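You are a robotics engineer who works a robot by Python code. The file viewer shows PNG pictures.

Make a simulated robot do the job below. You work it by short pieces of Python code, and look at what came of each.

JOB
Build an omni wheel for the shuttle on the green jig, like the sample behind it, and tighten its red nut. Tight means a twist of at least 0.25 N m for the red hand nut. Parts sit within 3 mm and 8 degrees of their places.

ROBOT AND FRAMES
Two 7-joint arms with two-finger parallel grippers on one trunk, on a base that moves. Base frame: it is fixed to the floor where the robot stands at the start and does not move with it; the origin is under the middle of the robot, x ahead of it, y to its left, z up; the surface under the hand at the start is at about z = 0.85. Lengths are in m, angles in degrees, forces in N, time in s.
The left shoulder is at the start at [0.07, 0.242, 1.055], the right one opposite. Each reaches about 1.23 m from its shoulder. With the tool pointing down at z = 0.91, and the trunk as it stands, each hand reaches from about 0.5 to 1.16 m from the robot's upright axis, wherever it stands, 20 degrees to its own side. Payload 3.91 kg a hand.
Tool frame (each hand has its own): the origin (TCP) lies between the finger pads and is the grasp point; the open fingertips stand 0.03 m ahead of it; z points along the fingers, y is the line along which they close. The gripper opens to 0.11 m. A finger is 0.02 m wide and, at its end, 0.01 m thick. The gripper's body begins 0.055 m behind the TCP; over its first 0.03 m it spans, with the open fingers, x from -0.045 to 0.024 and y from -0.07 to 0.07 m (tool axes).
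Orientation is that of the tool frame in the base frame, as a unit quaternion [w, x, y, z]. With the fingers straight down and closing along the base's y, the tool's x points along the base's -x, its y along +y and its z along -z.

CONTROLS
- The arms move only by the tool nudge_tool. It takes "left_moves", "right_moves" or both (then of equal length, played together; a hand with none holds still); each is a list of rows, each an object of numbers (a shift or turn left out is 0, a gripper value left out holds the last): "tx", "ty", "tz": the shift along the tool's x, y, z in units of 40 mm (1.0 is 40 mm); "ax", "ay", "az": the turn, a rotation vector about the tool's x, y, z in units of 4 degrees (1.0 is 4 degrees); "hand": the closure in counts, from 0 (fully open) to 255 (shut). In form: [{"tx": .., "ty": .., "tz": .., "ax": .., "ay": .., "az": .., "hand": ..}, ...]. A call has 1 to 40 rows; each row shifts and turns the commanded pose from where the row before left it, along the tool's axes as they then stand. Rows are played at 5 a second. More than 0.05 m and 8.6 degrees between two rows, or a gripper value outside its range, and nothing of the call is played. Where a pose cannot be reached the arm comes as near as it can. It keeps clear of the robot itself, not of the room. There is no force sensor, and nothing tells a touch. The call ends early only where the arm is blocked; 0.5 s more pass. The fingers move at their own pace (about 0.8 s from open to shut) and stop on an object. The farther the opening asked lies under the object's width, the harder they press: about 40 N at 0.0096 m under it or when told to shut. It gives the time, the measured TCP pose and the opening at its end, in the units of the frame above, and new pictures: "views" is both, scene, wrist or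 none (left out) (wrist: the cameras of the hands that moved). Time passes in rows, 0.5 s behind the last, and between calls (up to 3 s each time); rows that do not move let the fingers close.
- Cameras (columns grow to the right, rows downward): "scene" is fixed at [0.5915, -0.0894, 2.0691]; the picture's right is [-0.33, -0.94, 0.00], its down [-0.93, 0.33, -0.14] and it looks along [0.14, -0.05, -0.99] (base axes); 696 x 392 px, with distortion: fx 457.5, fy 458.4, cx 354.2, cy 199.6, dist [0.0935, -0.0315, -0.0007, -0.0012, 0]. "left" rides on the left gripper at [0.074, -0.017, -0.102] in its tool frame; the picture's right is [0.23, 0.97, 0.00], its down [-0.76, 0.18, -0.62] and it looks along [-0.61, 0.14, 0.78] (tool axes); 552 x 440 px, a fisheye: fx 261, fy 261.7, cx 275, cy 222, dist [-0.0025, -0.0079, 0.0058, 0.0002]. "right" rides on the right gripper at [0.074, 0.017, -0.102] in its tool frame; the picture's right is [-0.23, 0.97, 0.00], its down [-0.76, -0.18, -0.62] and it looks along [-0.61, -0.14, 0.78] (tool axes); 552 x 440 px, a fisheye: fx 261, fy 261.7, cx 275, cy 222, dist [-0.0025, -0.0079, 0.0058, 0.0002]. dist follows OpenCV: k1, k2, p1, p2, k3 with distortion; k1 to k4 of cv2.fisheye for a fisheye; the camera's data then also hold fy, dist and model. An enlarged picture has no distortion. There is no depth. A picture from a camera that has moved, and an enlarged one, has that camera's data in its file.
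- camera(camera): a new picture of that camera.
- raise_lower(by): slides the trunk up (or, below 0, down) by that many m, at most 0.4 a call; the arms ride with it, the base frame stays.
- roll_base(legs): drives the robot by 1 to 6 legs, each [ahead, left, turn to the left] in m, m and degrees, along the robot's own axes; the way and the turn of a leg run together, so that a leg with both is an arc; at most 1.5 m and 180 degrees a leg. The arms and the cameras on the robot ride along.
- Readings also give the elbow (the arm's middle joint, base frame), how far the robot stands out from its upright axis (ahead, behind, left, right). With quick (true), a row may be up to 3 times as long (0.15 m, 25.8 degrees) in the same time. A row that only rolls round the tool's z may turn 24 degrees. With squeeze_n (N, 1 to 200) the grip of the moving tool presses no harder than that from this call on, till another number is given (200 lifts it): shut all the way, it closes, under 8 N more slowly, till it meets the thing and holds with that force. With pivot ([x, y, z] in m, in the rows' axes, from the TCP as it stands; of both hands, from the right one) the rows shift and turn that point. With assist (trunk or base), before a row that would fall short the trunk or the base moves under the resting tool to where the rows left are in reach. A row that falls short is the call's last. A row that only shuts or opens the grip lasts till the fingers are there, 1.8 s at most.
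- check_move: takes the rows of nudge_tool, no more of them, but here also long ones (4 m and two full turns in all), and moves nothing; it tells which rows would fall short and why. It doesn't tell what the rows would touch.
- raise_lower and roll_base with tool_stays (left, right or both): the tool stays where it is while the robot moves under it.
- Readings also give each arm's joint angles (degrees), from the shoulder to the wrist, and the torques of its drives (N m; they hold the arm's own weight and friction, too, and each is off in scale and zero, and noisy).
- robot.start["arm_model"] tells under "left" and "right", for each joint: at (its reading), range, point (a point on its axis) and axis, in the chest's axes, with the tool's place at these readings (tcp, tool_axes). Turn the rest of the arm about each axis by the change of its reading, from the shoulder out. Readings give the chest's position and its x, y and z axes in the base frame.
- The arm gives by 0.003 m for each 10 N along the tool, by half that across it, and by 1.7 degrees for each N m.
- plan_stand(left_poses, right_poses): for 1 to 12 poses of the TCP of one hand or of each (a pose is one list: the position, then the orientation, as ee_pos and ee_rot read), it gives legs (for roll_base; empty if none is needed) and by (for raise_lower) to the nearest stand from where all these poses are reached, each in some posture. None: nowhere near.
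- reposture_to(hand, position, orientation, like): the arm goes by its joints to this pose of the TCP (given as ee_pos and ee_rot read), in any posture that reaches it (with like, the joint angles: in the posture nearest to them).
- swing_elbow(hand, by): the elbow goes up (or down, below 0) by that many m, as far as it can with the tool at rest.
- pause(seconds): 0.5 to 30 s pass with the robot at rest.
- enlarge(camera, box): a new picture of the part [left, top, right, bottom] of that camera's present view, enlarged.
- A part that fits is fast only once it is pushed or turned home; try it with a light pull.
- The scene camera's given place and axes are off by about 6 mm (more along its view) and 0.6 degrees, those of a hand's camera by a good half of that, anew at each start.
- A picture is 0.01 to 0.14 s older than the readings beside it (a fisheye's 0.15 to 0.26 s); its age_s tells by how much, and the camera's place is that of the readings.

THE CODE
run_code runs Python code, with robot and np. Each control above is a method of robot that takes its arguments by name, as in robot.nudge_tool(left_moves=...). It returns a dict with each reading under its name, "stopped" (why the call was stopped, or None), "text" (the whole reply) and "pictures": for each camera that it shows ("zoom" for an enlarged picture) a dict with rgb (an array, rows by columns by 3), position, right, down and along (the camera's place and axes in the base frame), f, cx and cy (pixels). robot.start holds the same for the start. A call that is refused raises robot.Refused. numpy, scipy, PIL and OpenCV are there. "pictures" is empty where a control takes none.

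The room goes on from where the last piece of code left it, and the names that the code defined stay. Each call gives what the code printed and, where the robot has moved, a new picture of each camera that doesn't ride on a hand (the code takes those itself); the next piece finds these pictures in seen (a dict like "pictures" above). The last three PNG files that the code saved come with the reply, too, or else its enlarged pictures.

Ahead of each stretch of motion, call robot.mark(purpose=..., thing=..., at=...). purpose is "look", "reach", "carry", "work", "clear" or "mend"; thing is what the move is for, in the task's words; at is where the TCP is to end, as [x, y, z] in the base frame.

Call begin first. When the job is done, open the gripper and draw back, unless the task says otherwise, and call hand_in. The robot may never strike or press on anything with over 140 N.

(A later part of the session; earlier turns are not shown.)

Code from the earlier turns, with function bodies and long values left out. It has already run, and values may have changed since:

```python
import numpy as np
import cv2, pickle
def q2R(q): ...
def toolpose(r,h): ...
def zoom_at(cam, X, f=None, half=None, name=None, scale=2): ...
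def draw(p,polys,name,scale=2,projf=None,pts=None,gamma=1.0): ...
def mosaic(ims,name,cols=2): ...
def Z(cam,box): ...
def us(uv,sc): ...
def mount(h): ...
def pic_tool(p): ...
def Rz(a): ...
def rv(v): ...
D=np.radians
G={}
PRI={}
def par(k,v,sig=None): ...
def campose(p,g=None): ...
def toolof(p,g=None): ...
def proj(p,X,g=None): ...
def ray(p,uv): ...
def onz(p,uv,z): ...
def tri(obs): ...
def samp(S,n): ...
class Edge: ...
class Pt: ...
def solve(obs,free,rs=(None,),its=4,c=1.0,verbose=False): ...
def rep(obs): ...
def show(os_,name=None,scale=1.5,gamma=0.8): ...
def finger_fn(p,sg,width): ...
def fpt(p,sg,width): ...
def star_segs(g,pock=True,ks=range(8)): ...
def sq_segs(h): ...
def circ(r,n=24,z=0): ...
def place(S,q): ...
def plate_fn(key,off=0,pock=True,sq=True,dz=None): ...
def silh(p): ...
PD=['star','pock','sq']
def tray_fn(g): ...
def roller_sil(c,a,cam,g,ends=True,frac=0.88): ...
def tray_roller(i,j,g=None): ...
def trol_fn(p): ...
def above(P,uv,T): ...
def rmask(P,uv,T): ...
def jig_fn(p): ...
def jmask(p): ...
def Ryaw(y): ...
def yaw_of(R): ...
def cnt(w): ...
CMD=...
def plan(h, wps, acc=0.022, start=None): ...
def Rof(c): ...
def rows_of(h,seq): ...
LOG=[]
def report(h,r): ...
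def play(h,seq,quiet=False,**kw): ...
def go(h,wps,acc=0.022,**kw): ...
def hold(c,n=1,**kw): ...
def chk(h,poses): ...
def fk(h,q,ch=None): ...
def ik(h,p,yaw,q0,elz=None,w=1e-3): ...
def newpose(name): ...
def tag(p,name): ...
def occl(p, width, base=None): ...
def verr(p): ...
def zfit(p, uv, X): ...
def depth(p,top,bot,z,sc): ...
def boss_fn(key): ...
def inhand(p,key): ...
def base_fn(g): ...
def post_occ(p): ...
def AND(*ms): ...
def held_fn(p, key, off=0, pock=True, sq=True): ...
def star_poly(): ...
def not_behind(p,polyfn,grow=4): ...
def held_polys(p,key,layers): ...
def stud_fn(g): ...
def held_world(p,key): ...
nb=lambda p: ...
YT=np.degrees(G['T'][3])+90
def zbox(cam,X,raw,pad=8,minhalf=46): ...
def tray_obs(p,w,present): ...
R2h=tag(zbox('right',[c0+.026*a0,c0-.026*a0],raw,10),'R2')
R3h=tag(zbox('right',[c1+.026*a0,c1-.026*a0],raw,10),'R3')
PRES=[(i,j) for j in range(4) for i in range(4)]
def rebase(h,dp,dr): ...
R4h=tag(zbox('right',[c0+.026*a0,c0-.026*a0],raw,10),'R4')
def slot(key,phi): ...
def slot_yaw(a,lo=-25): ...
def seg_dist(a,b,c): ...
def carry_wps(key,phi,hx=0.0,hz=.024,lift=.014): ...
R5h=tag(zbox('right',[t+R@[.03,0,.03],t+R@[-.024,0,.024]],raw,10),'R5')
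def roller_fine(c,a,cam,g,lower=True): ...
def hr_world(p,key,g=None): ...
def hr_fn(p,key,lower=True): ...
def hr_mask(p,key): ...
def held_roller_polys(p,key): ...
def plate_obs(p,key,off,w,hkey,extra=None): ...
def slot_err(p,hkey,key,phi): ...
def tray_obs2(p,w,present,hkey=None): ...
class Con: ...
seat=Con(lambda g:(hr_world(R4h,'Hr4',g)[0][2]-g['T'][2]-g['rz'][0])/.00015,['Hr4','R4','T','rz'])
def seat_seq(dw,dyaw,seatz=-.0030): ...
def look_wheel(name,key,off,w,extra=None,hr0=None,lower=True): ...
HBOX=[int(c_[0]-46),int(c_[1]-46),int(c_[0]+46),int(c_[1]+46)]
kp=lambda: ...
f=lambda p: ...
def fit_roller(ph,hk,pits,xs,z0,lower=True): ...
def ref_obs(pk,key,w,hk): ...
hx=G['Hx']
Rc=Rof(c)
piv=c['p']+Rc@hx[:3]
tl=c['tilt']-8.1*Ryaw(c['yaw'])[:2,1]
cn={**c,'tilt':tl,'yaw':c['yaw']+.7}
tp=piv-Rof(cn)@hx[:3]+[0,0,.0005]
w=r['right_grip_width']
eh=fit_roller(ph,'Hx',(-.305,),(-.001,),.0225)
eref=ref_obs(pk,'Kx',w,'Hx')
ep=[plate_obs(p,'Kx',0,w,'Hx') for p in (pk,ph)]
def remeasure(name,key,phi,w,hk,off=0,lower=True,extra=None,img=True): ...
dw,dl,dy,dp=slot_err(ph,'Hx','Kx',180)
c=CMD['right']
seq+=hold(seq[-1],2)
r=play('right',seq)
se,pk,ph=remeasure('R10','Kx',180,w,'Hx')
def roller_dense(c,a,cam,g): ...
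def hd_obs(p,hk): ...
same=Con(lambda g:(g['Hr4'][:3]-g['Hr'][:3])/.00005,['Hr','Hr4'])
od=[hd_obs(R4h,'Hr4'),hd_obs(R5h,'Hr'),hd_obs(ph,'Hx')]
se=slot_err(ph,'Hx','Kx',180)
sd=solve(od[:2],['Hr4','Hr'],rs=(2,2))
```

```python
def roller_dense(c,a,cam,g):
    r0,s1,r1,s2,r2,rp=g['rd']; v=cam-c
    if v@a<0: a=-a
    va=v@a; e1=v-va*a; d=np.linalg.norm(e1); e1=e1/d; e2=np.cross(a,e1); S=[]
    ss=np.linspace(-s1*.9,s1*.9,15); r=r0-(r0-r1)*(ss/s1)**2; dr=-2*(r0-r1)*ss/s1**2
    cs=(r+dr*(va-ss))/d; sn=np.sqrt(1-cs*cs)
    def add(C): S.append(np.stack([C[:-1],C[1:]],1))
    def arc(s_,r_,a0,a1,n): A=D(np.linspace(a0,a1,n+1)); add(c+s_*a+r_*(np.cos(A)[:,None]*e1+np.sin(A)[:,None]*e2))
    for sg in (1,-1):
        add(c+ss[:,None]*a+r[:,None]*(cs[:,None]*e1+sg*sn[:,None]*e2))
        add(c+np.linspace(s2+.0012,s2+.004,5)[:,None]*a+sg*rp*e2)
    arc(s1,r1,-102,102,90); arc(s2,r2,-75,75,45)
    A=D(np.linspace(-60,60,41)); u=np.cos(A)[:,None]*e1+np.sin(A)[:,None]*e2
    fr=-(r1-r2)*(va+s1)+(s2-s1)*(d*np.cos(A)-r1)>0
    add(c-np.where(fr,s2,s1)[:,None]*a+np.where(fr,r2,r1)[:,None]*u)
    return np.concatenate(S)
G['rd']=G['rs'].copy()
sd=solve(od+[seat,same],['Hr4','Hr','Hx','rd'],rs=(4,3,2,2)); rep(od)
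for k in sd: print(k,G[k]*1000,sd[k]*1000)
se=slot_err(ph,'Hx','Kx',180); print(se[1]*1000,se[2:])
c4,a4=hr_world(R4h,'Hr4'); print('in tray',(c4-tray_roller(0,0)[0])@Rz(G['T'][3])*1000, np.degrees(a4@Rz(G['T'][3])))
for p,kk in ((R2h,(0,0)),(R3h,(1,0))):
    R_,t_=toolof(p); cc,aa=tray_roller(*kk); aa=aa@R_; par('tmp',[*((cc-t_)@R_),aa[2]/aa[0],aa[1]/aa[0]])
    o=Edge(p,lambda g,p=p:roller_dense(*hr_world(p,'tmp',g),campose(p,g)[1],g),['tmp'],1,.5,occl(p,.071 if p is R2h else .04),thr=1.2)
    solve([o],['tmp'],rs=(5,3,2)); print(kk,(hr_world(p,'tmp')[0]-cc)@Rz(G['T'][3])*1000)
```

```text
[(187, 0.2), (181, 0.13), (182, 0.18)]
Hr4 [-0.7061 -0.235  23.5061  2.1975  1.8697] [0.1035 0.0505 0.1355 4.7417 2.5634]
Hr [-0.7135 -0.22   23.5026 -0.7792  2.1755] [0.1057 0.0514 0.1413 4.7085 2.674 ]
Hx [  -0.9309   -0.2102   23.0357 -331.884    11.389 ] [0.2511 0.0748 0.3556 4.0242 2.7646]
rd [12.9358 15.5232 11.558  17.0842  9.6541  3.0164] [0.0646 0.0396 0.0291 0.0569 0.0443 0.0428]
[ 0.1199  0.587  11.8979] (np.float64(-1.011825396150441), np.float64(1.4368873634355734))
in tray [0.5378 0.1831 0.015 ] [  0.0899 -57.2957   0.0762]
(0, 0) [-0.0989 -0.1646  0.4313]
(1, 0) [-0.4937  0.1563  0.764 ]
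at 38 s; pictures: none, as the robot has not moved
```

```python
def remeasure(name,key,phi,w,hk,off=0,extra=None,img=True,fitr=True):
    newpose(name); pk=tag(Z('right',[110,20,440,285]),name); ph=tag(Z('right',HBOX),name)
    eh=[hd_obs(ph,hk)]
    if fitr: solve(eh,[hk],rs=(10,5,3,2),its=3)
    else: eh[0].match(2)
    ep=[plate_obs(p,key,off,w,hk,extra(p) if extra else None) for p in (pk,ph)]
    solve(ep[:1],[name],rs=(8,5,3),its=3); solve(ep,[name],rs=(5,3,2),its=3); rep(eh+ep)
    se=slot_err(ph,hk,key,phi); print('in hand',G[hk]*1000,'| radial,tangential,up mm',se[1]*1000,'yaw %.2f pitch %.2f'%se[2:],'| true-cmd',verr(ph)[0]*1000,verr(ph)[1].round(2))
    if img: mosaic([show(ep[0],None,1.2),show([eh[0],ep[1]],None,1.2)],'z1.png')
    return se,pk,ph
c=CMD['right']; cs,ang=slot('Kx',180); dw=Rz(D(ang))@[.0001,.0007,0]
seq=[{**c,'p':c['p']-dw-[0,0,dz],'yaw':c['yaw']+.3} for dz in (.0008,.0025,.0046)]; seq+=hold(seq[-1],2)
r=play('right',seq)
se,pk,ph=remeasure('R11','Kx',180,w,'Hx')
```

```text
5 rows
right t=39.2 pos [ 0.6705 -0.1347  0.934 ] err mm [-0.0264 -0.0557  1.1154] rot err [-0.49 -0.12  0.12] w 0.0242 stopped None
   by picture: err mm [-0.183   0.329  -0.9869] rot err [-0.39 -0.23  0.26]
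   q [93.5, 51.2, -86.1, 120.8, 95.5, -77.6, -3.8] tau [39.19, -1.39, 13.52, 1.29, 0.33, 0.04, -0.34] base [0.0015, -0.0024, -0.0] chest [0.0106, 0.0004, 1.0547]
[(184, 0.19), (106, 0.23), (13, 0.51)]
in hand [  -0.9698   -0.225    23.0886 -331.2853   11.6533] | radial,tangential,up mm [-0.0322 -1.0498  7.1348] yaw -0.45 pitch 1.35 | true-cmd [-0.5089 -0.4188 -0.2383] [-0.39 -0.34  0.26]
at 39 s; pictures: scene, z1.png
```

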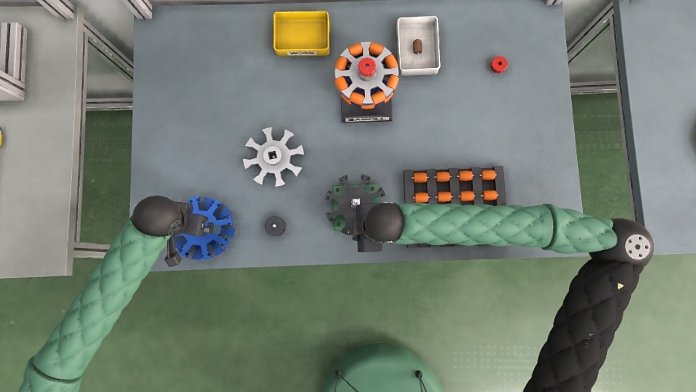

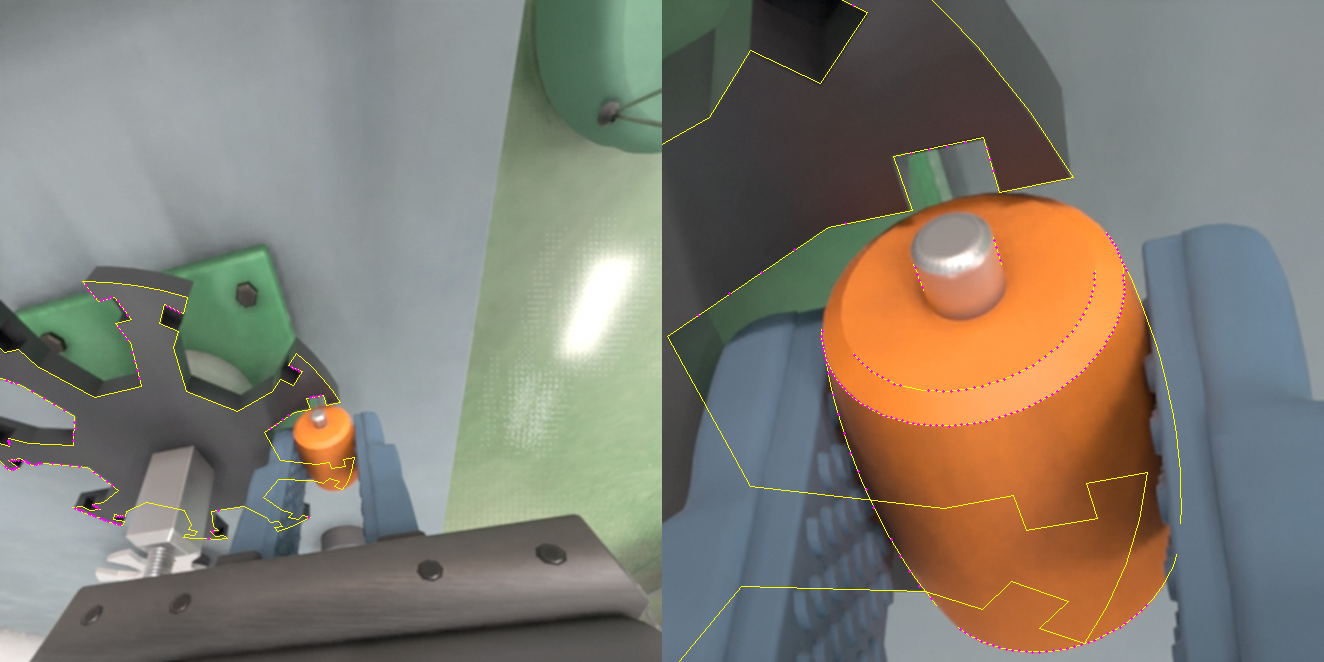

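```python
par('Ky',G['Kx'],[.0003,.0003,.001,.03,.03,.03])
def ref_obs(pk,key,w,hk):
    kp=lambda: [place(star_poly()+[0,0,dz],G[key]) for dz in (0,-.01)]
    return [Edge(pk,base_fn,['J','jb'],4,.4,AND(silh(pk),post_occ(pk),not_behind(pk,kp,3),occl(pk,w),not_behind(pk,held_roller_polys(pk,hk)))),
      Edge(pk,jig_fn(pk),['J','jg'],5,.4,AND(jmask(pk),occl(pk,w),lambda P,uv,T:P[:,2]>G[key][2]+.004))]
eref=ref_obs(pk,'Ky',w,'Hx'); ep=[plate_obs(p,'Ky',0,w,'Hx') for p in (pk,ph)]
sd=solve(ep+eref,['Ky','R11'],rs=(5,3,2)); rep(ep+eref); print((G['Ky']-G['Kx'])[:3]*1000,np.degrees((G['Ky']-G['Kx'])[3:]),np.degrees(sd['Ky'][3:]))
print(slot_err(ph,'Hx','Ky',180)[1:],verr(pk))
zc=Z('scene',[298,172,414,237]); par('Kz',G['Kx'],[.0003,.0003,.0005,.03,.003,.003])
o=Edge(zc,plate_fn('Kz',sq=False),PD+['Kz'],3,.5,AND(silh(zc),lambda P,uv,T:uv[:,0]<350))
solve([o],['Kz'],rs=(4,2)); rep([o]); print((G['Kz']-G['Kx'])[:3]*1000,np.degrees((G['Kz']-G['Kx'])[3:]))
zz=zoom_at('scene',cs,half=30); draw(zz,list(plate_fn('Kz')(G)),'z1.png',1.7,proj)
```

```text
[(106, 0.18), (13, 0.48), (16, 0.23), (21, 0.34)]
[ 0.0388 -0.0555 -0.2164] [ 0.0045 -0.08    0.1725] [0.2215 0.3348 0.2152]
(array([-0.0001, -0.0011,  0.0073]), np.float64(-0.4580861619509896), np.float64(1.3956818257641601)) (array([-0.0004, -0.0004, -0.0003]), array([-0.4052, -0.234 ,  0.251 ]))
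[(105, 0.11)]
[ 0.1713 -0.132   0.0928] [-0.0314  0.0007 -0.0166]
at 39 s; pictures: z1.png
```

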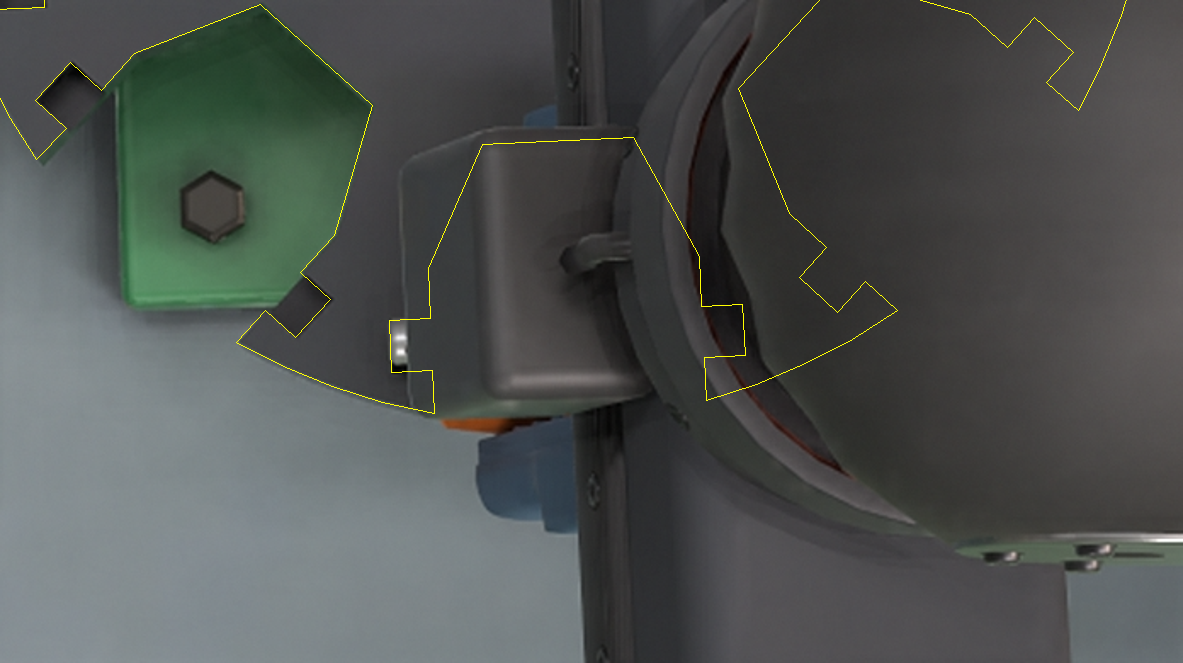

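```python
c=CMD['right']; dw=Rz(D(ang))@[0,-.0006,0]
seq=[{**c,'p':c['p']-dw-[0,0,dz]} for dz in (.0015,.004,.0066)]; seq+=hold(seq[-1],2)
r=play('right',seq)
se,pk,ph=remeasure('R12','Kx',180,w,'Hx')
```

```text
5 rows
right t=40.3 pos [ 0.6708 -0.1355  0.9261] err mm [ 0.4461 -0.281  -0.1846] rot err [-0.41 -0.09  0.38] w 0.0242 stopped None
   by picture: err mm [-0.0161  0.1413 -1.2843] rot err [-0.35 -0.28  0.24]
   q [93.0, 51.3, -86.3, 120.9, 94.9, -77.2, -3.8] tau [39.57, -2.18, 13.05, 0.66, 0.31, -0.11, -0.39] base [0.0015, -0.0024, -0.0] chest [0.0106, 0.0005, 1.0547]
[(182, 0.2), (93, 0.25), (7, 0.09)]
in hand [  -0.9389   -0.2155   22.9435 -328.0122   11.851 ] | radial,tangential,up mm [ 0.2097 -0.2877  0.249 ] yaw -0.47 pitch 1.13 | true-cmd [-0.7617 -0.4537 -0.6595] [-0.34 -0.35  0.25]
at 40 s; pictures: scene, z1.png
```

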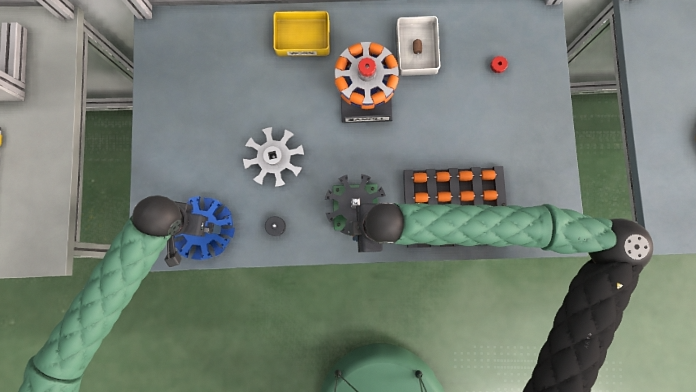

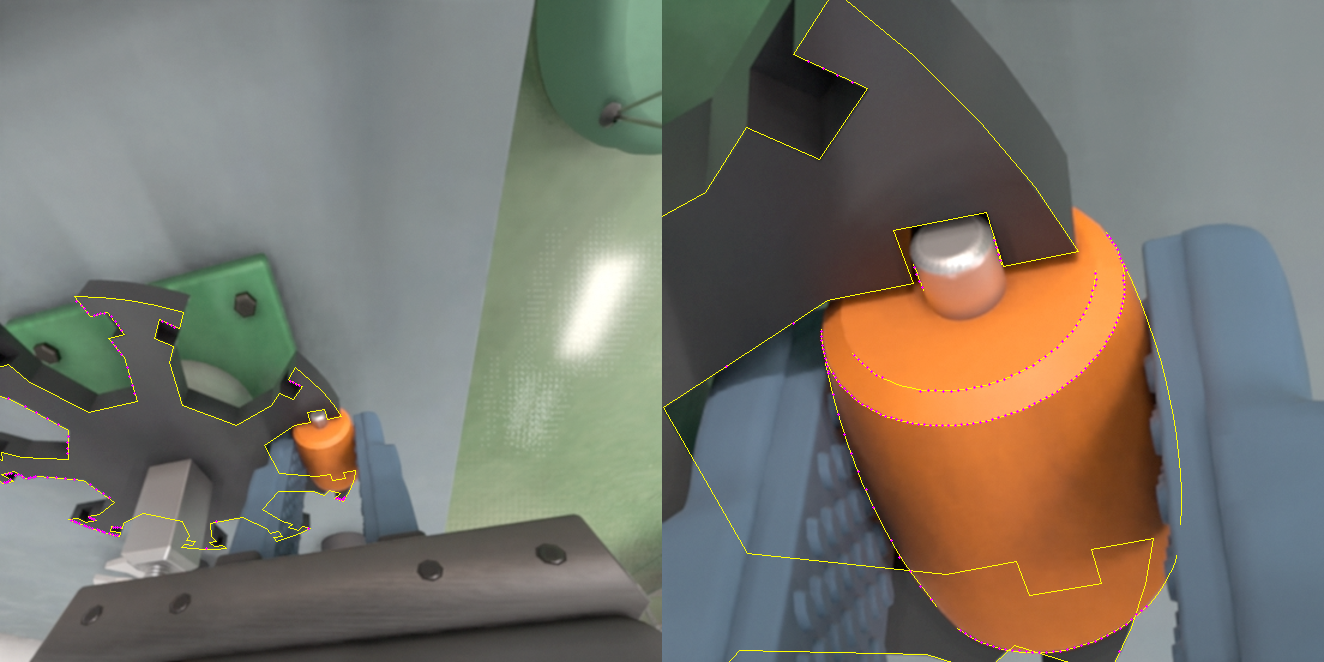

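```python
W_REL=cnt(.029); W_APP=cnt(.040); ETR=np.array([-.0003,-.0006,.0001]); TILT0=np.array([.2,.15])
def to_tray_wps(start,ij,key):
    c0,_=tray_roller(*ij); tg=c0+[0,0,.0235]-ETR; top=G[key][2]; p0=start['p']
    zc=top+.03+.04 if seg_dist(p0,tg,G['J'])>.066 else G['J'][2]+.075+.045
    return tg,[dict(z=zc,r=min(.04,zc-(top+.03+.014)),hand=W_APP),dict(p=[tg[0],tg[1],zc],yaw=YT-.2,tilt=TILT0,r=.05),dict(z=tg[2]+.02,v=.03),dict(p=tg,v=.014)]
def tray_look(name,ij,w):
    newpose(name); hk='H'+name; par(hk,[0,0,.0235,0,0],[.003,.0004,.003,.05,.02])
    pt=tag(Z('right',[130,20,420,265]),name); ph=tag(Z('right',HBOX),name)
    G[name][:3]=0.6*(CMD['right']['p']+ETR-pic_tool(pt)[1])
    eh=[hd_obs(ph,hk)]; best=None
    for x in (0,-.0015,.0015):
        G[hk][:]=[x,0,.0235,0,0]; solve(eh,[hk],rs=(14,8,4,2),its=2); sc=(np.abs(eh[0].res(G))<.35).sum()
        if best is None or sc>best[0]: best=(sc,G[hk].copy())
        if sc>125: break
    G[hk][:]=best[1]; solve(eh,[hk],rs=(3,2))
    et=tray_obs2(pt,w,[k for k in PRES if k!=ij],hk); e2=tray_obs2(ph,w,[],hk)
    solve(et,[name],rs=(8,5,3),its=3); solve(et+e2,[name],rs=(4,2),its=3); rep(eh+et+e2)
    c4,a4=hr_world(ph,hk); print('in hand',G[hk]*1000,'| vs seat',(c4-tray_roller(*ij)[0])@Rz(G['T'][3])*1000,'| true-cmd',verr(ph)[0]*1000,verr(ph)[1].round(2))
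    return hk,pt,ph,eh,et
c=CMD['right']; zt_=Rof(c)[:,2]
robot.mark(purpose='carry',thing='roller 1 into the black plate',at=[float(v) for v in c['p']-[0,0,.0015]])
seq=[{**c,'p':c['p']-[0,0,.0015]}]; seq+=hold(seq[-1],1,hand=W_REL)
r=play('right',seq)
ph=Z('right',HBOX); pk=Z('right',[110,20,440,285]); mosaic([draw(pk,[],None,1.2),draw(ph,[],None,1.2)],'z1.png')
```

```text
2 rows
right t=41.0 pos [ 0.6705 -0.1361  0.9262] err mm [ 0.1461 -0.881   1.4154] rot err [-0.41 -0.09  0.38] w 0.029 stopped None
   by picture: err mm [ 0.2253 -0.5967  1.3344] rot err [-0.34 -0.15  0.29]
   q [92.9, 51.4, -86.3, 120.8, 94.9, -77.2, -4.0] tau [37.62, -2.05, 12.37, 0.56, 0.14, 0.15, -0.51] base [0.0015, -0.0024, -0.0] chest [0.0103, 0.0005, 1.0547]
at 41 s; pictures: scene, z1.png
```

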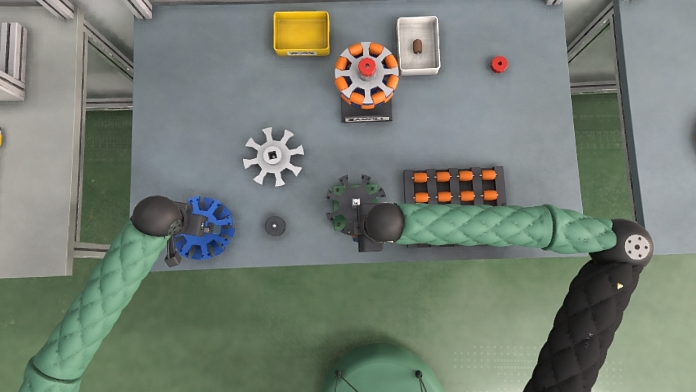

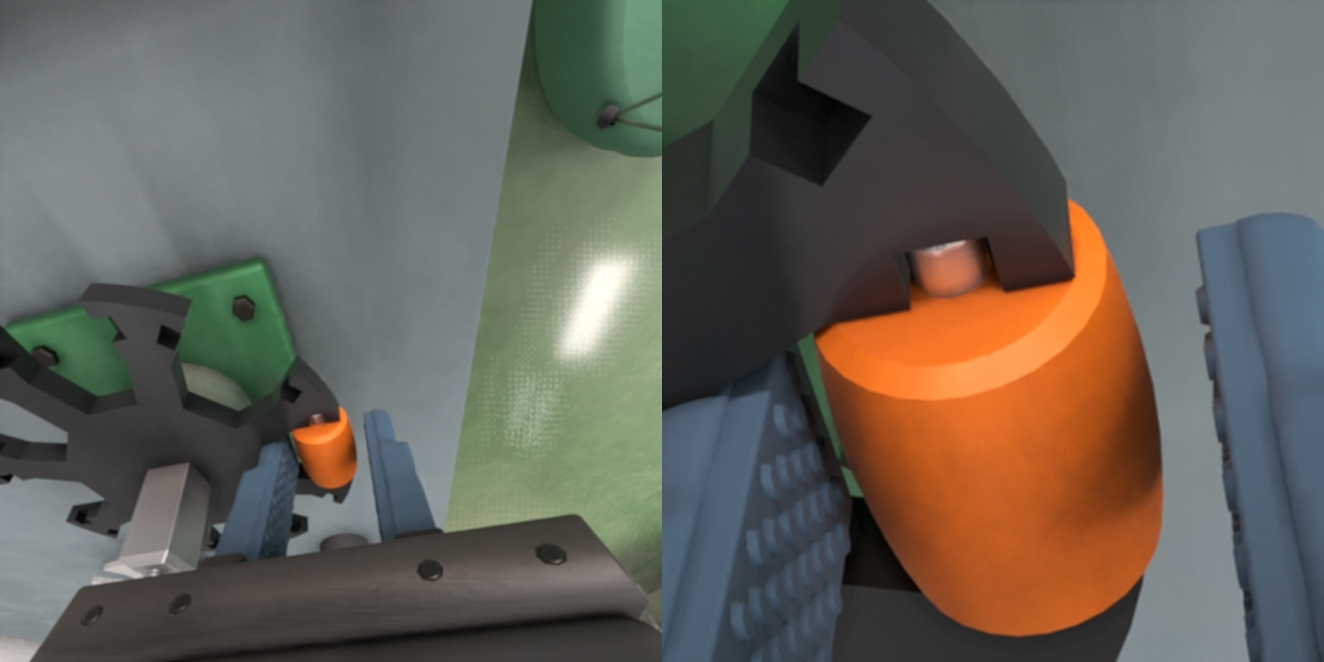

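```python
def pick_next(ij,key,n,exit_dir=None):
    c=CMD['right']; d=np.array([0,0,1.]) if exit_dir is None else exit_dir
    tg,wps=to_tray_wps(c,ij,key)
    robot.mark(purpose='reach',thing='roller %d in the tray'%n,at=[float(v) for v in tg])
    seq=plan('right',[dict(p=c['p']+d*.022,v=.012,r=.003)]+wps)
    # the fingers open further only once they are clear of the wheel
    for q in seq:
        if q['p'][2]<c['p'][2]+.03 and np.linalg.norm(q['p'][:2]-c['p'][:2])<.03: q['hand']=c['hand']
    seq+=hold(seq[-1],1,hand=255)
    ck=robot.check_move(right_moves=rows_of('right',seq))['text']
    if 'every row is in reach' not in ck: print(ck); return None
    r=play('right',seq)
    return r
Rc=Rof(CMD['right']); d=-Rc[:,2]*.8+np.array([0,0,.2]); d/=np.linalg.norm(d)
r=pick_next((1,0),'Kx',2,d); w=r['right_grip_width']
hk,pt,ph,eh,et=tray_look('R13',(1,0),w); PRES.remove((1,0))
def wheel_scene(key,off=0,extra=None,name='z1.png',dz=0):
    zc=Z('scene',[298,170,414,235]); q=G[key].copy(); par('Kz',q,[.0003,.0003,.0002,.03,.002,.002])
    o=Edge(zc,plate_fn('Kz',off,sq=False),PD+['Kz'],3,.5,AND(silh(zc),*( [extra(zc)] if extra else [])))
    solve([o],['Kz'],rs=(8,4,2),its=3); rep([o]); print('scene: plate moved',(G['Kz']-q)[:3]*1000,np.degrees((G['Kz']-q)[3:]))
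    return zc,o
zc,o=wheel_scene('Kx')
mosaic([show(o,None,1.2),show(eh,None,1.0)],'z1.png')
```

```text
12 rows
right t=45.3 pos [ 0.6528 -0.3055  0.8915] err mm [ 0.7006 -0.8696  2.1975] rot err [-0.38  0.29  0.21] w 0.024 stopped None
   by picture: err mm [-0.7796 -1.3555  1.8087] rot err [-0.23  0.09  0.38]
   q [94.5, 63.0, -91.3, 120.9, 92.8, -91.3, -14.8] tau [33.26, -3.19, 12.73, -0.75, -0.78, -0.06, -0.32] base [0.0015, -0.0024, -0.0] chest [0.0082, -0.0016, 1.0532]
[(174, 0.22), (105, 0.23), (307, 0.26), (6, 0.69)]
in hand [-1.2507 -0.1409 24.3978 -0.0315  1.8219] | vs seat [0.6448 0.4651 0.3807] | true-cmd [-0.0325 -1.4707  1.3803] [-0.27 -0.1   0.28]
[(210, 0.14)]
scene: plate moved [-0.1642 -0.4809  0.0045] [-0.5839 -0.0075 -0.0095]
at 45 s; pictures: scene, z1.png
```

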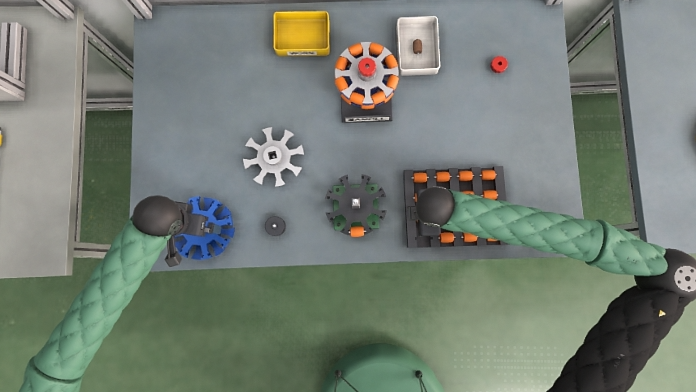

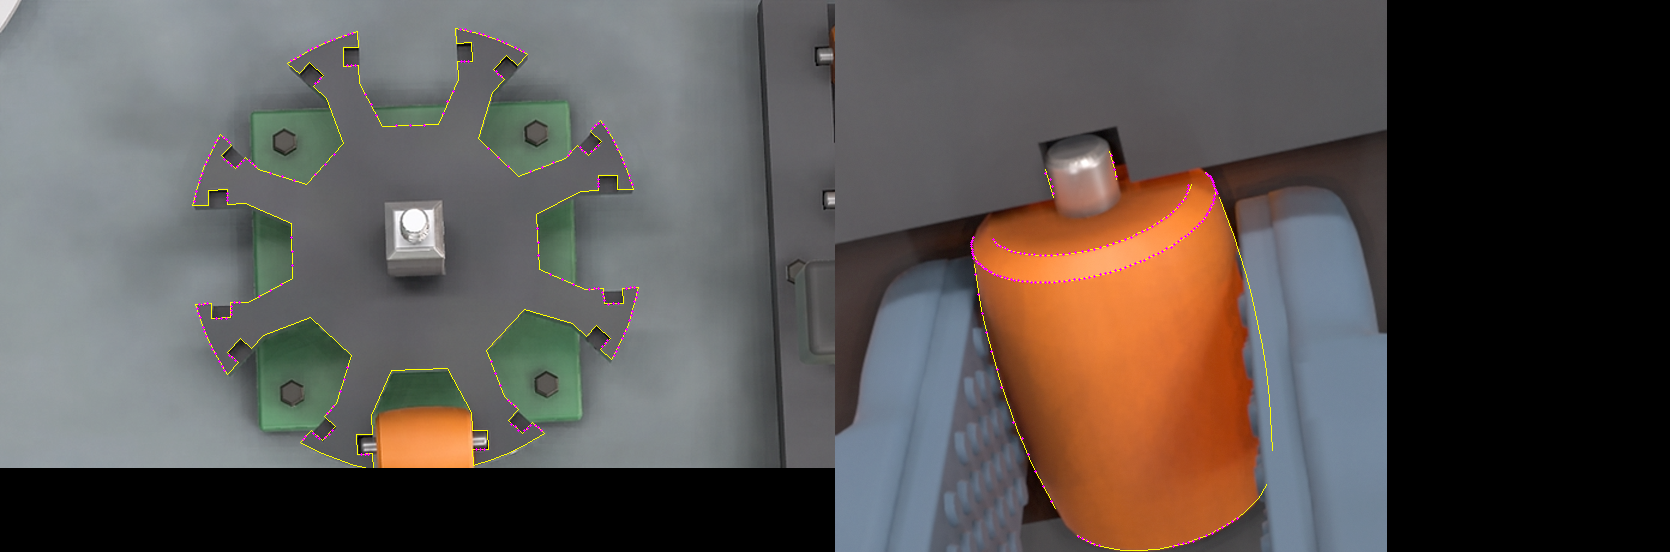

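```python
def adopt(key):
    z=G[key][2]; G[key]=np.r_[G['Kz'][:2],z,G['Kz'][3],0,0]
adopt('Kx'); DONE={'Kx':[180]}
def placed_mask(key,off=0):
    def mk(p):
        def polys():
            out=[]
            for ph_ in DONE[key]:
                c,a=slot(key,ph_+off); c=c-[0,0,.0035]; ax=Rz(D(a))[:,1]; u=Rz(D(a))[:,0]; A=np.linspace(0,2*np.pi,16,endpoint=False)
                S=np.concatenate([c+s_*ax+r_*(np.cos(A)[:,None]*u+np.sin(A)[:,None]*np.array([0,0,1])) for s_,r_ in ((-.0235,.0035),(-.018,.0117),(0,.0135),(.018,.0117),(.0235,.0035))])
                S[:,2]=np.maximum(S[:,2],G[key][2]); 
                Xc=(S-campose(p)[1])@campose(p)[0]
                if Xc[:,2].min()>.01: out.append(S[cv2.convexHull(proj(p,S).astype(np.float32),returnPoints=False).ravel()])
            return out
        return not_behind(p,polys,3)
    return mk
ERRS=[]
def carry(key,phi,hk,n,est,off=0,lift=.013,yaw=None):
    c,a=slot(key,phi+off); y=slot_yaw(a) if yaw is None else yaw; p0=CMD['right']['p']; top=G[key][2]
    tg=c+[0,0,lift]-Ryaw(y)@G[hk][:3]-est
    zc=top+.03+.048 if seg_dist(p0,tg,G['J'])>.062 else G['J'][2]+.075+.055
    wps=[dict(z=zc,r=min(.05,zc-p0[2]-.024)),dict(p=[tg[0],tg[1],zc],yaw=y-.25,r=min(.04,zc-tg[2]-.02)),dict(z=tg[2]+.012,v=.03),dict(p=tg,v=.009)]
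    seq=plan('right',wps); seq+=hold(seq[-1],1)
    ck=robot.check_move(right_moves=rows_of('right',seq))['text']
    if 'every row is in reach' not in ck: print(ck); return None
    robot.mark(purpose='carry',thing='roller %d into its pockets'%n,at=[float(tg[0]),float(tg[1]),float(tg[2]-lift-.003)])
    return play('right',seq)
r=carry('Kx',0,hk,2,np.array([-.0002,0,.001])); w=r['right_grip_width']
se,pk,ph=remeasure('R14','Kx',0,w,hk,extra=placed_mask('Kx'))
```

```text
13 rows
right t=48.2 pos [ 0.8058 -0.1721  0.9404] err mm [-0.0218 -0.6511  0.2871] rot err [-0.04 -0.18  0.3 ] w 0.024 stopped None
   by picture: err mm [ 0.5749 -0.0052 -0.2426] rot err [ 0.01 -0.2   0.33]
   q [97.2, 41.5, -90.4, 99.0, 95.6, -93.1, -15.0] tau [46.95, -2.29, 15.19, 0.23, 0.29, -0.38, -0.35] base [0.0015, -0.0024, -0.0] chest [0.0124, 0.0009, 1.0511]
[(165, 0.18), (149, 0.24), (27, 0.25)]
in hand [-1.3566 -0.1581 24.5641  0.1005 -1.4333] | radial,tangential,up mm [ 0.524   0.7298 12.4186] yaw 0.02 pitch 0.22 | true-cmd [0.4601 0.3532 0.5798] [ 0.02 -0.17  0.18]
at 48 s; pictures: scene, z1.png
```

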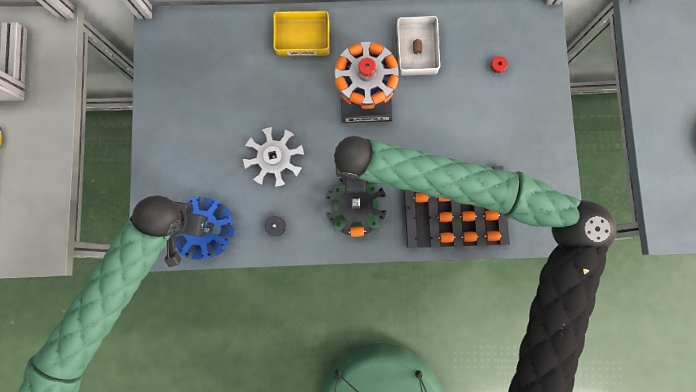

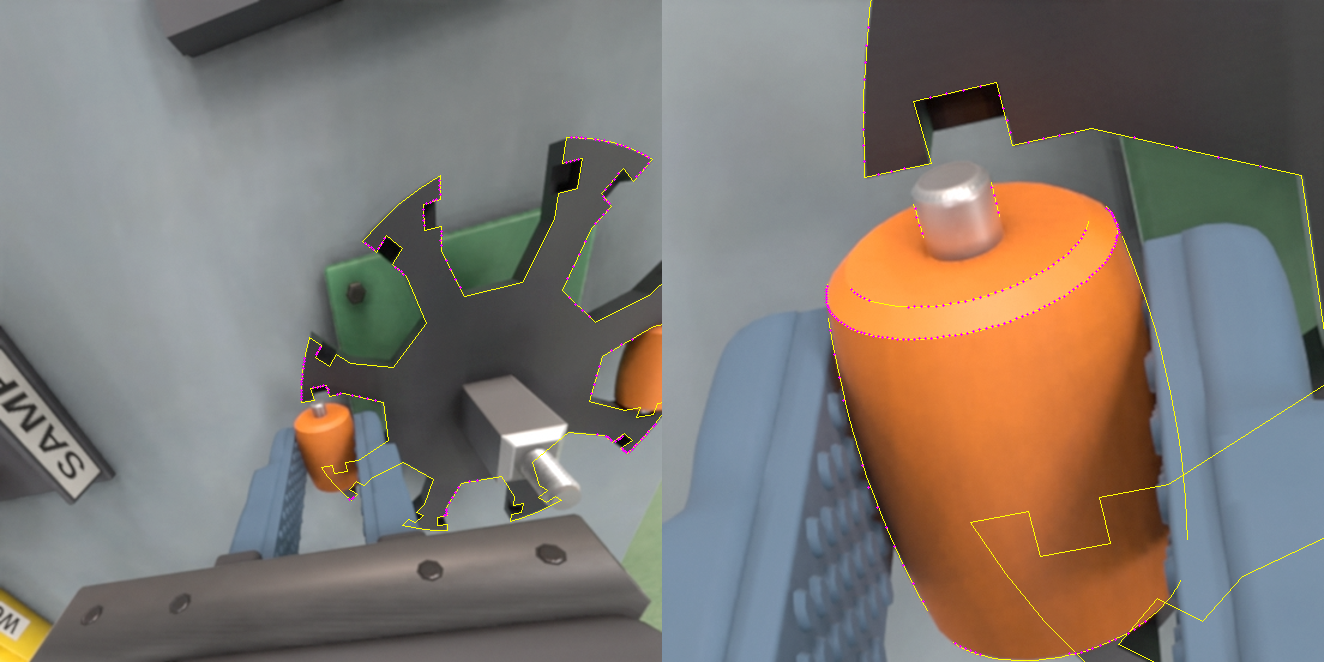

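```python
def enter(se,to=.0062):
    dw,dl,dy,dp=se; c=CMD['right']; dz=dw[2]-to; yc=dy if abs(dy)>.45 else 0
    seq=[{**c,'p':c['p']-np.r_[dw[:2],dz*f],'yaw':c['yaw']-yc*.7} for f in (.2,.6,1)]; seq+=hold(seq[-1],1)
    return play('right',seq,quiet=True)
r=enter(se)
se,pk,ph=remeasure('R15','Kx',0,w,hk,extra=placed_mask('Kx'))
```

```text
[(169, 0.16), (141, 0.25), (19, 0.17)]
in hand [-1.408  -0.1835 24.6465  0.4824 -1.0383] | radial,tangential,up mm [-1.2182 -0.5969  7.8415] yaw -0.03 pitch 0.16 | true-cmd [-0.8911  0.1305  2.3057] [-0.05 -0.1   0.16]
at 49 s; pictures: scene, z1.png
```

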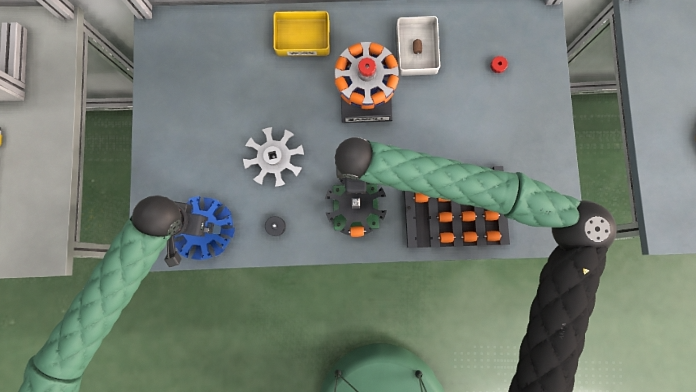

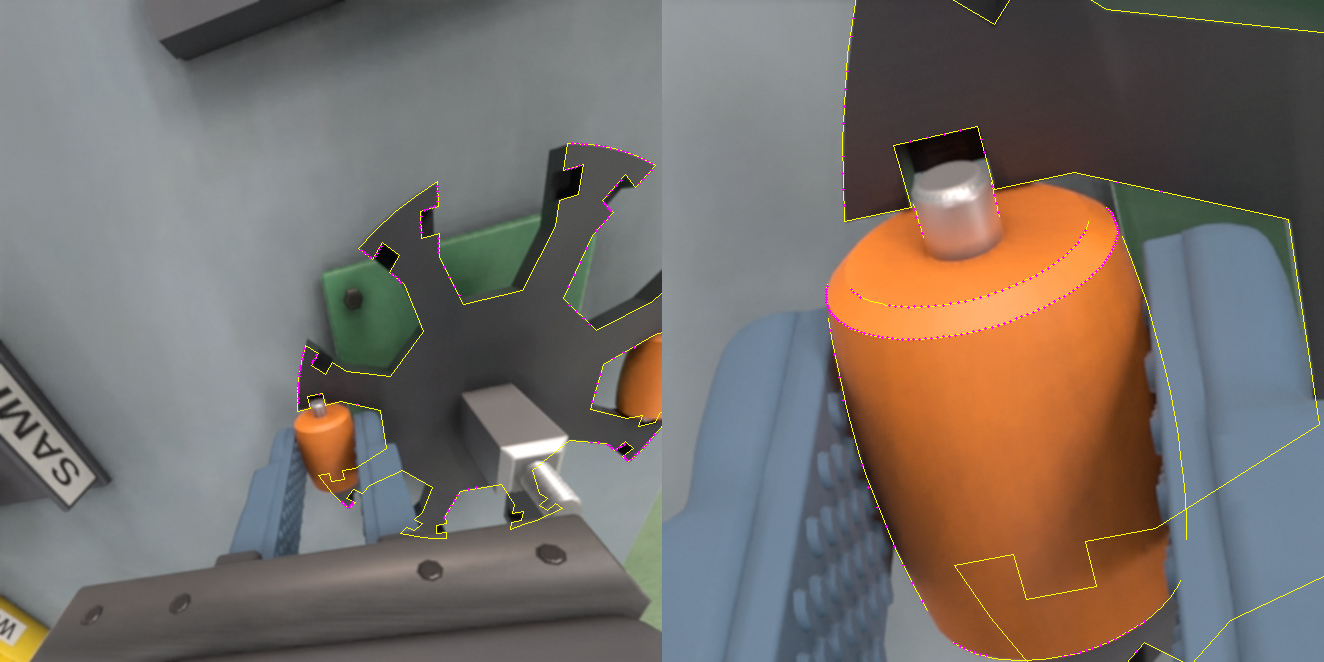

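```python
report('right',r); print(r['chest axes'],LOG[-2][2]['chest axes'])
r=robot.pause(seconds=0.5); report('right',r); print(r['chest axes'])
se,pk,ph=remeasure('R16','Kx',0,w,hk,extra=placed_mask('Kx'),img=False,fitr=False)
r=robot.pause(seconds=0.5); report('right',r); print(r['chest axes'])
se,pk,ph=remeasure('R17','Kx',0,w,hk,extra=placed_mask('Kx'),img=True,fitr=False)
```

```text
right t=49.1 pos [ 0.805  -0.1721  0.935 ] err mm [-0.1045 -0.1101  1.1057] rot err [-0.01 -0.02  0.3 ] w 0.024 stopped None
   by picture: err mm [-1.1585  1.1367 -0.6346] rot err [-0.05 -0.13  0.19]
   q [96.8, 41.6, -90.5, 99.3, 95.2, -92.8, -14.9] tau [47.44, -2.8, 14.68, 0.49, 0.24, -0.4, -0.36] base [0.0015, -0.0024, -0.0] chest [0.0123, 0.0008, 1.0511]
[[0.9999, 0.0, -0.0106], [0.0, 1.0, -0.0004], [0.0106, 0.0004, 0.9999]] [[0.9999, 0.0001, -0.0107], [-0.0001, 1.0, -0.0004], [0.0107, 0.0005, 0.9999]]
right t=49.6 pos [ 0.805  -0.1721  0.9353] err mm [-0.1045 -0.1101  1.4057] rot err [-0.01 -0.02  0.3 ] w 0.024 stopped None
   q [96.8, 41.6, -90.5, 99.3, 95.2, -92.8, -14.9] tau [47.51, -2.85, 15.02, 0.72, 0.34, -0.32, -0.3] base [0.0015, -0.0024, -0.0] chest [0.0123, 0.0008, 1.0511]
[[0.9999, 0.0, -0.0106], [0.0, 1.0, -0.0004], [0.0106, 0.0004, 0.9999]]
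[(166, 0.17), (140, 0.23), (18, 0.28)]
in hand [-1.408  -0.1835 24.6465  0.4824 -1.0383] | radial,tangential,up mm [-1.3198 -0.8298  6.0721] yaw -0.03 pitch 0.18 | true-cmd [-1.0768 -0.0663  0.5355] [-0.04 -0.15  0.16]
right t=50.1 pos [ 0.805  -0.1718  0.9348] err mm [-0.1045  0.1899  0.9057] rot err [-0.01 -0.02  0.3 ] w 0.024 stopped None
   q [96.8, 41.6, -90.5, 99.3, 95.3, -92.9, -14.9] tau [47.36, -3.29, 14.92, -0.14, 0.28, -0.45, -0.39] base [0.0015, -0.0024, -0.0] chest [0.0123, 0.0009, 1.0511]
[[0.9999, 0.0, -0.0106], [0.0, 1.0, -0.0004], [0.0106, 0.0004, 0.9999]]
[(169, 0.17), (140, 0.27), (18, 0.24)]
in hand [-1.408  -0.1835 24.6465  0.4824 -1.0383] | radial,tangential,up mm [-1.2626 -0.8171  6.1517] yaw -0.02 pitch 0.18 | true-cmd [-1.007  -0.0711  0.6155] [-0.04 -0.12  0.17]
at 50 s; pictures: scene, z1.png
```

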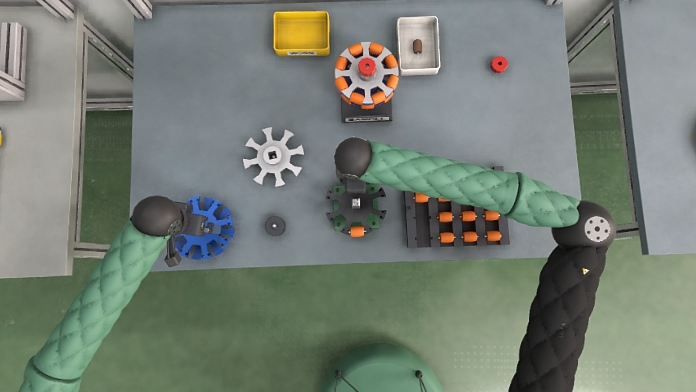

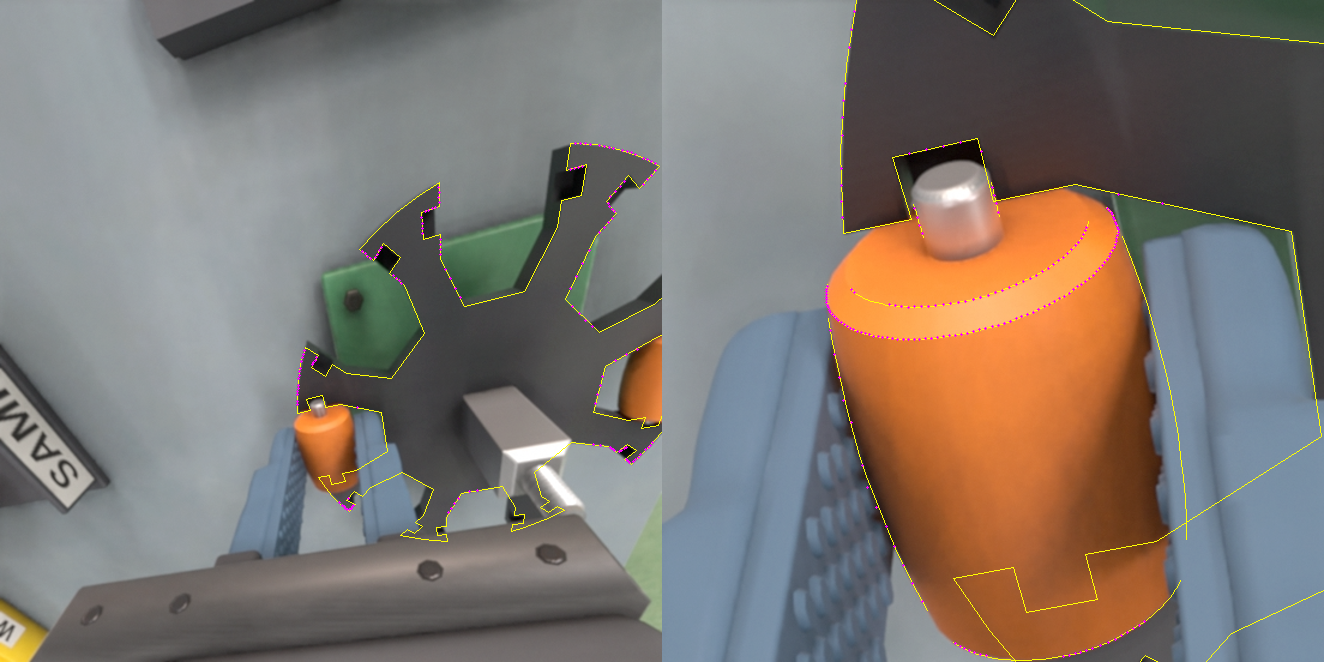

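```python
def settle():
    r=robot.pause(seconds=0.5); return r
def enter(se,to,fr=(.25,.65,1),gain=1.0):
    dw,dl,dy,dp=se; c=CMD['right']; dz=dw[2]-to; yc=dy if abs(dy)>.45 else 0
    seq=[{**c,'p':c['p']-np.r_[gain*dw[:2],dz*f],'yaw':c['yaw']-yc*.7} for f in fr]
    r=play('right',seq,quiet=True,views='none'); settle(); return r
r=enter(se,.0034,(.4,1),.9)
se,pk,ph=remeasure('R18','Kx',0,w,hk,extra=placed_mask('Kx'),fitr=False)
```

```text
[(170, 0.17), (133, 0.26), (18, 0.26)]
in hand [-1.408  -0.1835 24.6465  0.4824 -1.0383] | radial,tangential,up mm [-0.3703  0.3625  3.8221] yaw -0.02 pitch -0.04 | true-cmd [-1.1129  0.524   1.0427] [-0.26 -0.13  0.17]
at 52 s; pictures: scene, z1.png
```

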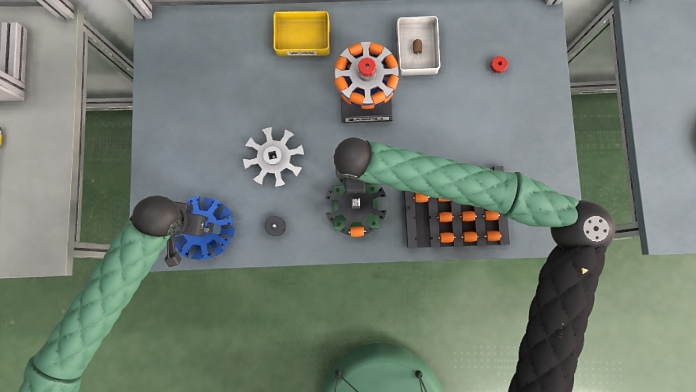

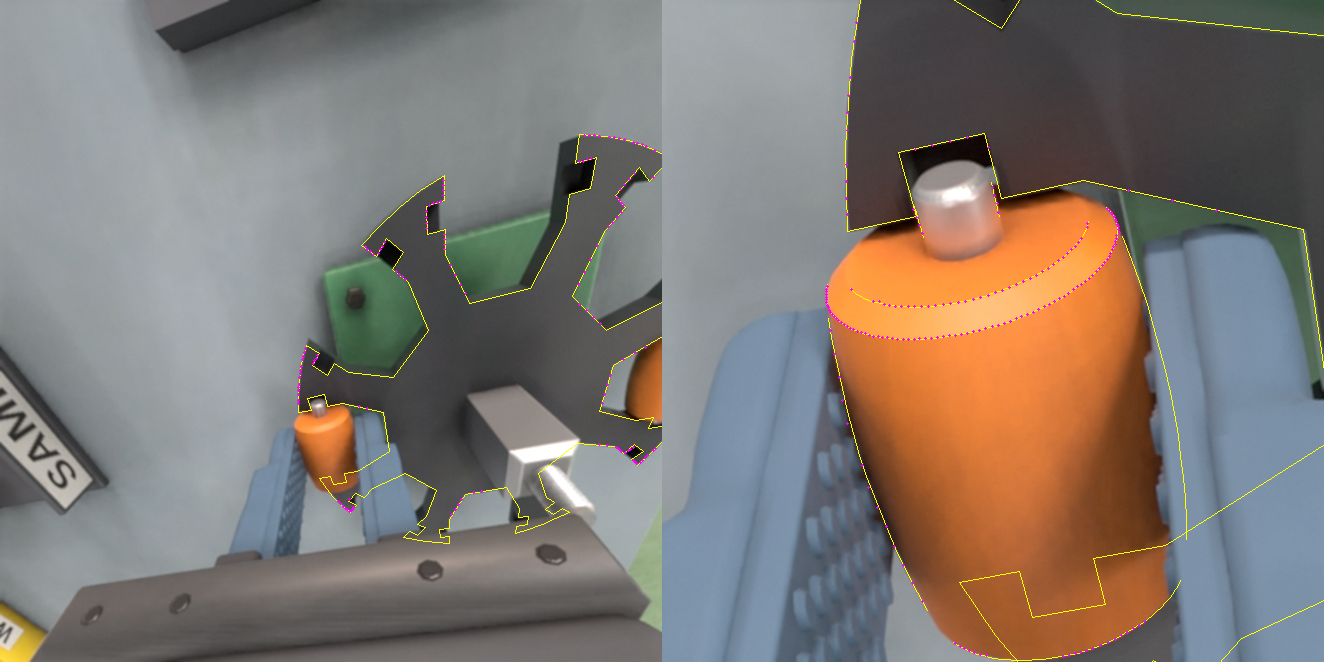

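```python
def seat_release(se,to=-.0024):
    dw,dl,dy,dp=se; c=CMD['right']; dz=dw[2]-to
    rad=dw-0; R_=Rof(c); ex=R_[:,0]; ey=R_[:,1]
    cor=sum(e*np.sign(dw@e)*max(0,abs(dw@e)-.00025) for e in (ex,ey))
    fr=(.45,1) if dz<.008 else (.25,.65,1)
    seq=[{**c,'p':c['p']-np.r_[cor[:2],dz*f]} for f in fr]; seq+=hold(seq[-1],1); seq+=hold(seq[-1],1,hand=W_REL)
    r=play('right',seq,quiet=True); print('released: w',r['right_grip_width'],'tau',r['right_joint torques']); return r
def wheel_scene(key,off=0,extra=None):
    zc=Z('scene',[295,170,419,240]); q=G[key].copy(); par('Kz',q,[.0003,.0003,.0002,.03,.002,.002])
    o=Edge(zc,plate_fn('Kz',off,sq=False),PD+['Kz'],3,.5,AND(silh(zc),*( [extra(zc)] if extra else [])))
    solve([o],['Kz'],rs=(8,4,2),its=3); rep([o]); print('scene: plate moved',(G['Kz']-q)[:3]*1000,np.degrees((G['Kz']-q)[3:]))
    return zc,o
ETR=np.array([-.0002,-.0012,.0010])
r=seat_release(se); DONE['Kx'].append(0)
pr_=Z('right',HBOX)
r=pick_next((2,0),'Kx',3); w=r['right_grip_width']
hk,pt,ph,eh,et=tray_look('R19',(2,0),w); PRES.remove((2,0))
zc,o=wheel_scene('Kx',0,placed_mask('Kx')); adopt('Kx')
mosaic([draw(zc,[],None,1.3),draw(pr_,[],None,.9)],'z1.png')
```

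```text
released: w 0.0303 tau [47.17, -3.27, 15.12, -0.54, 0.4, -0.34, -0.41]
12 rows
right t=58.2 pos [ 0.7036 -0.321   0.8911] err mm [ 0.0122 -0.7373  2.6975] rot err [-0.22 -0.31  0.21] w 0.0242 stopped None
   by picture: err mm [-0.9245 -0.5367  1.6344] rot err [-0.15 -0.42  0.17]
   q [94.0, 61.0, -91.2, 114.1, 92.0, -90.9, -19.4] tau [35.63, -1.68, 13.0, -0.17, 0.34, -0.65, -0.44] base [0.0015, -0.0024, -0.0] chest [0.0094, -0.0005, 1.0546]
[(186, 0.17), (88, 0.27), (257, 0.26), (5, 0.41)]
in hand [ 0.1724 -0.2033 23.7416 -2.8147  0.2388] | vs seat [ 0.4841 -0.095   0.2756] | true-cmd [ 0.0295 -1.2457  1.5171] [-0.12 -0.3   0.15]
[(194, 0.1)]
scene: plate moved [-0.1526  0.0245 -0.0082] [-0.185  -0.0028 -0.0087]
at 58 s; pictures: scene, z1.png
```

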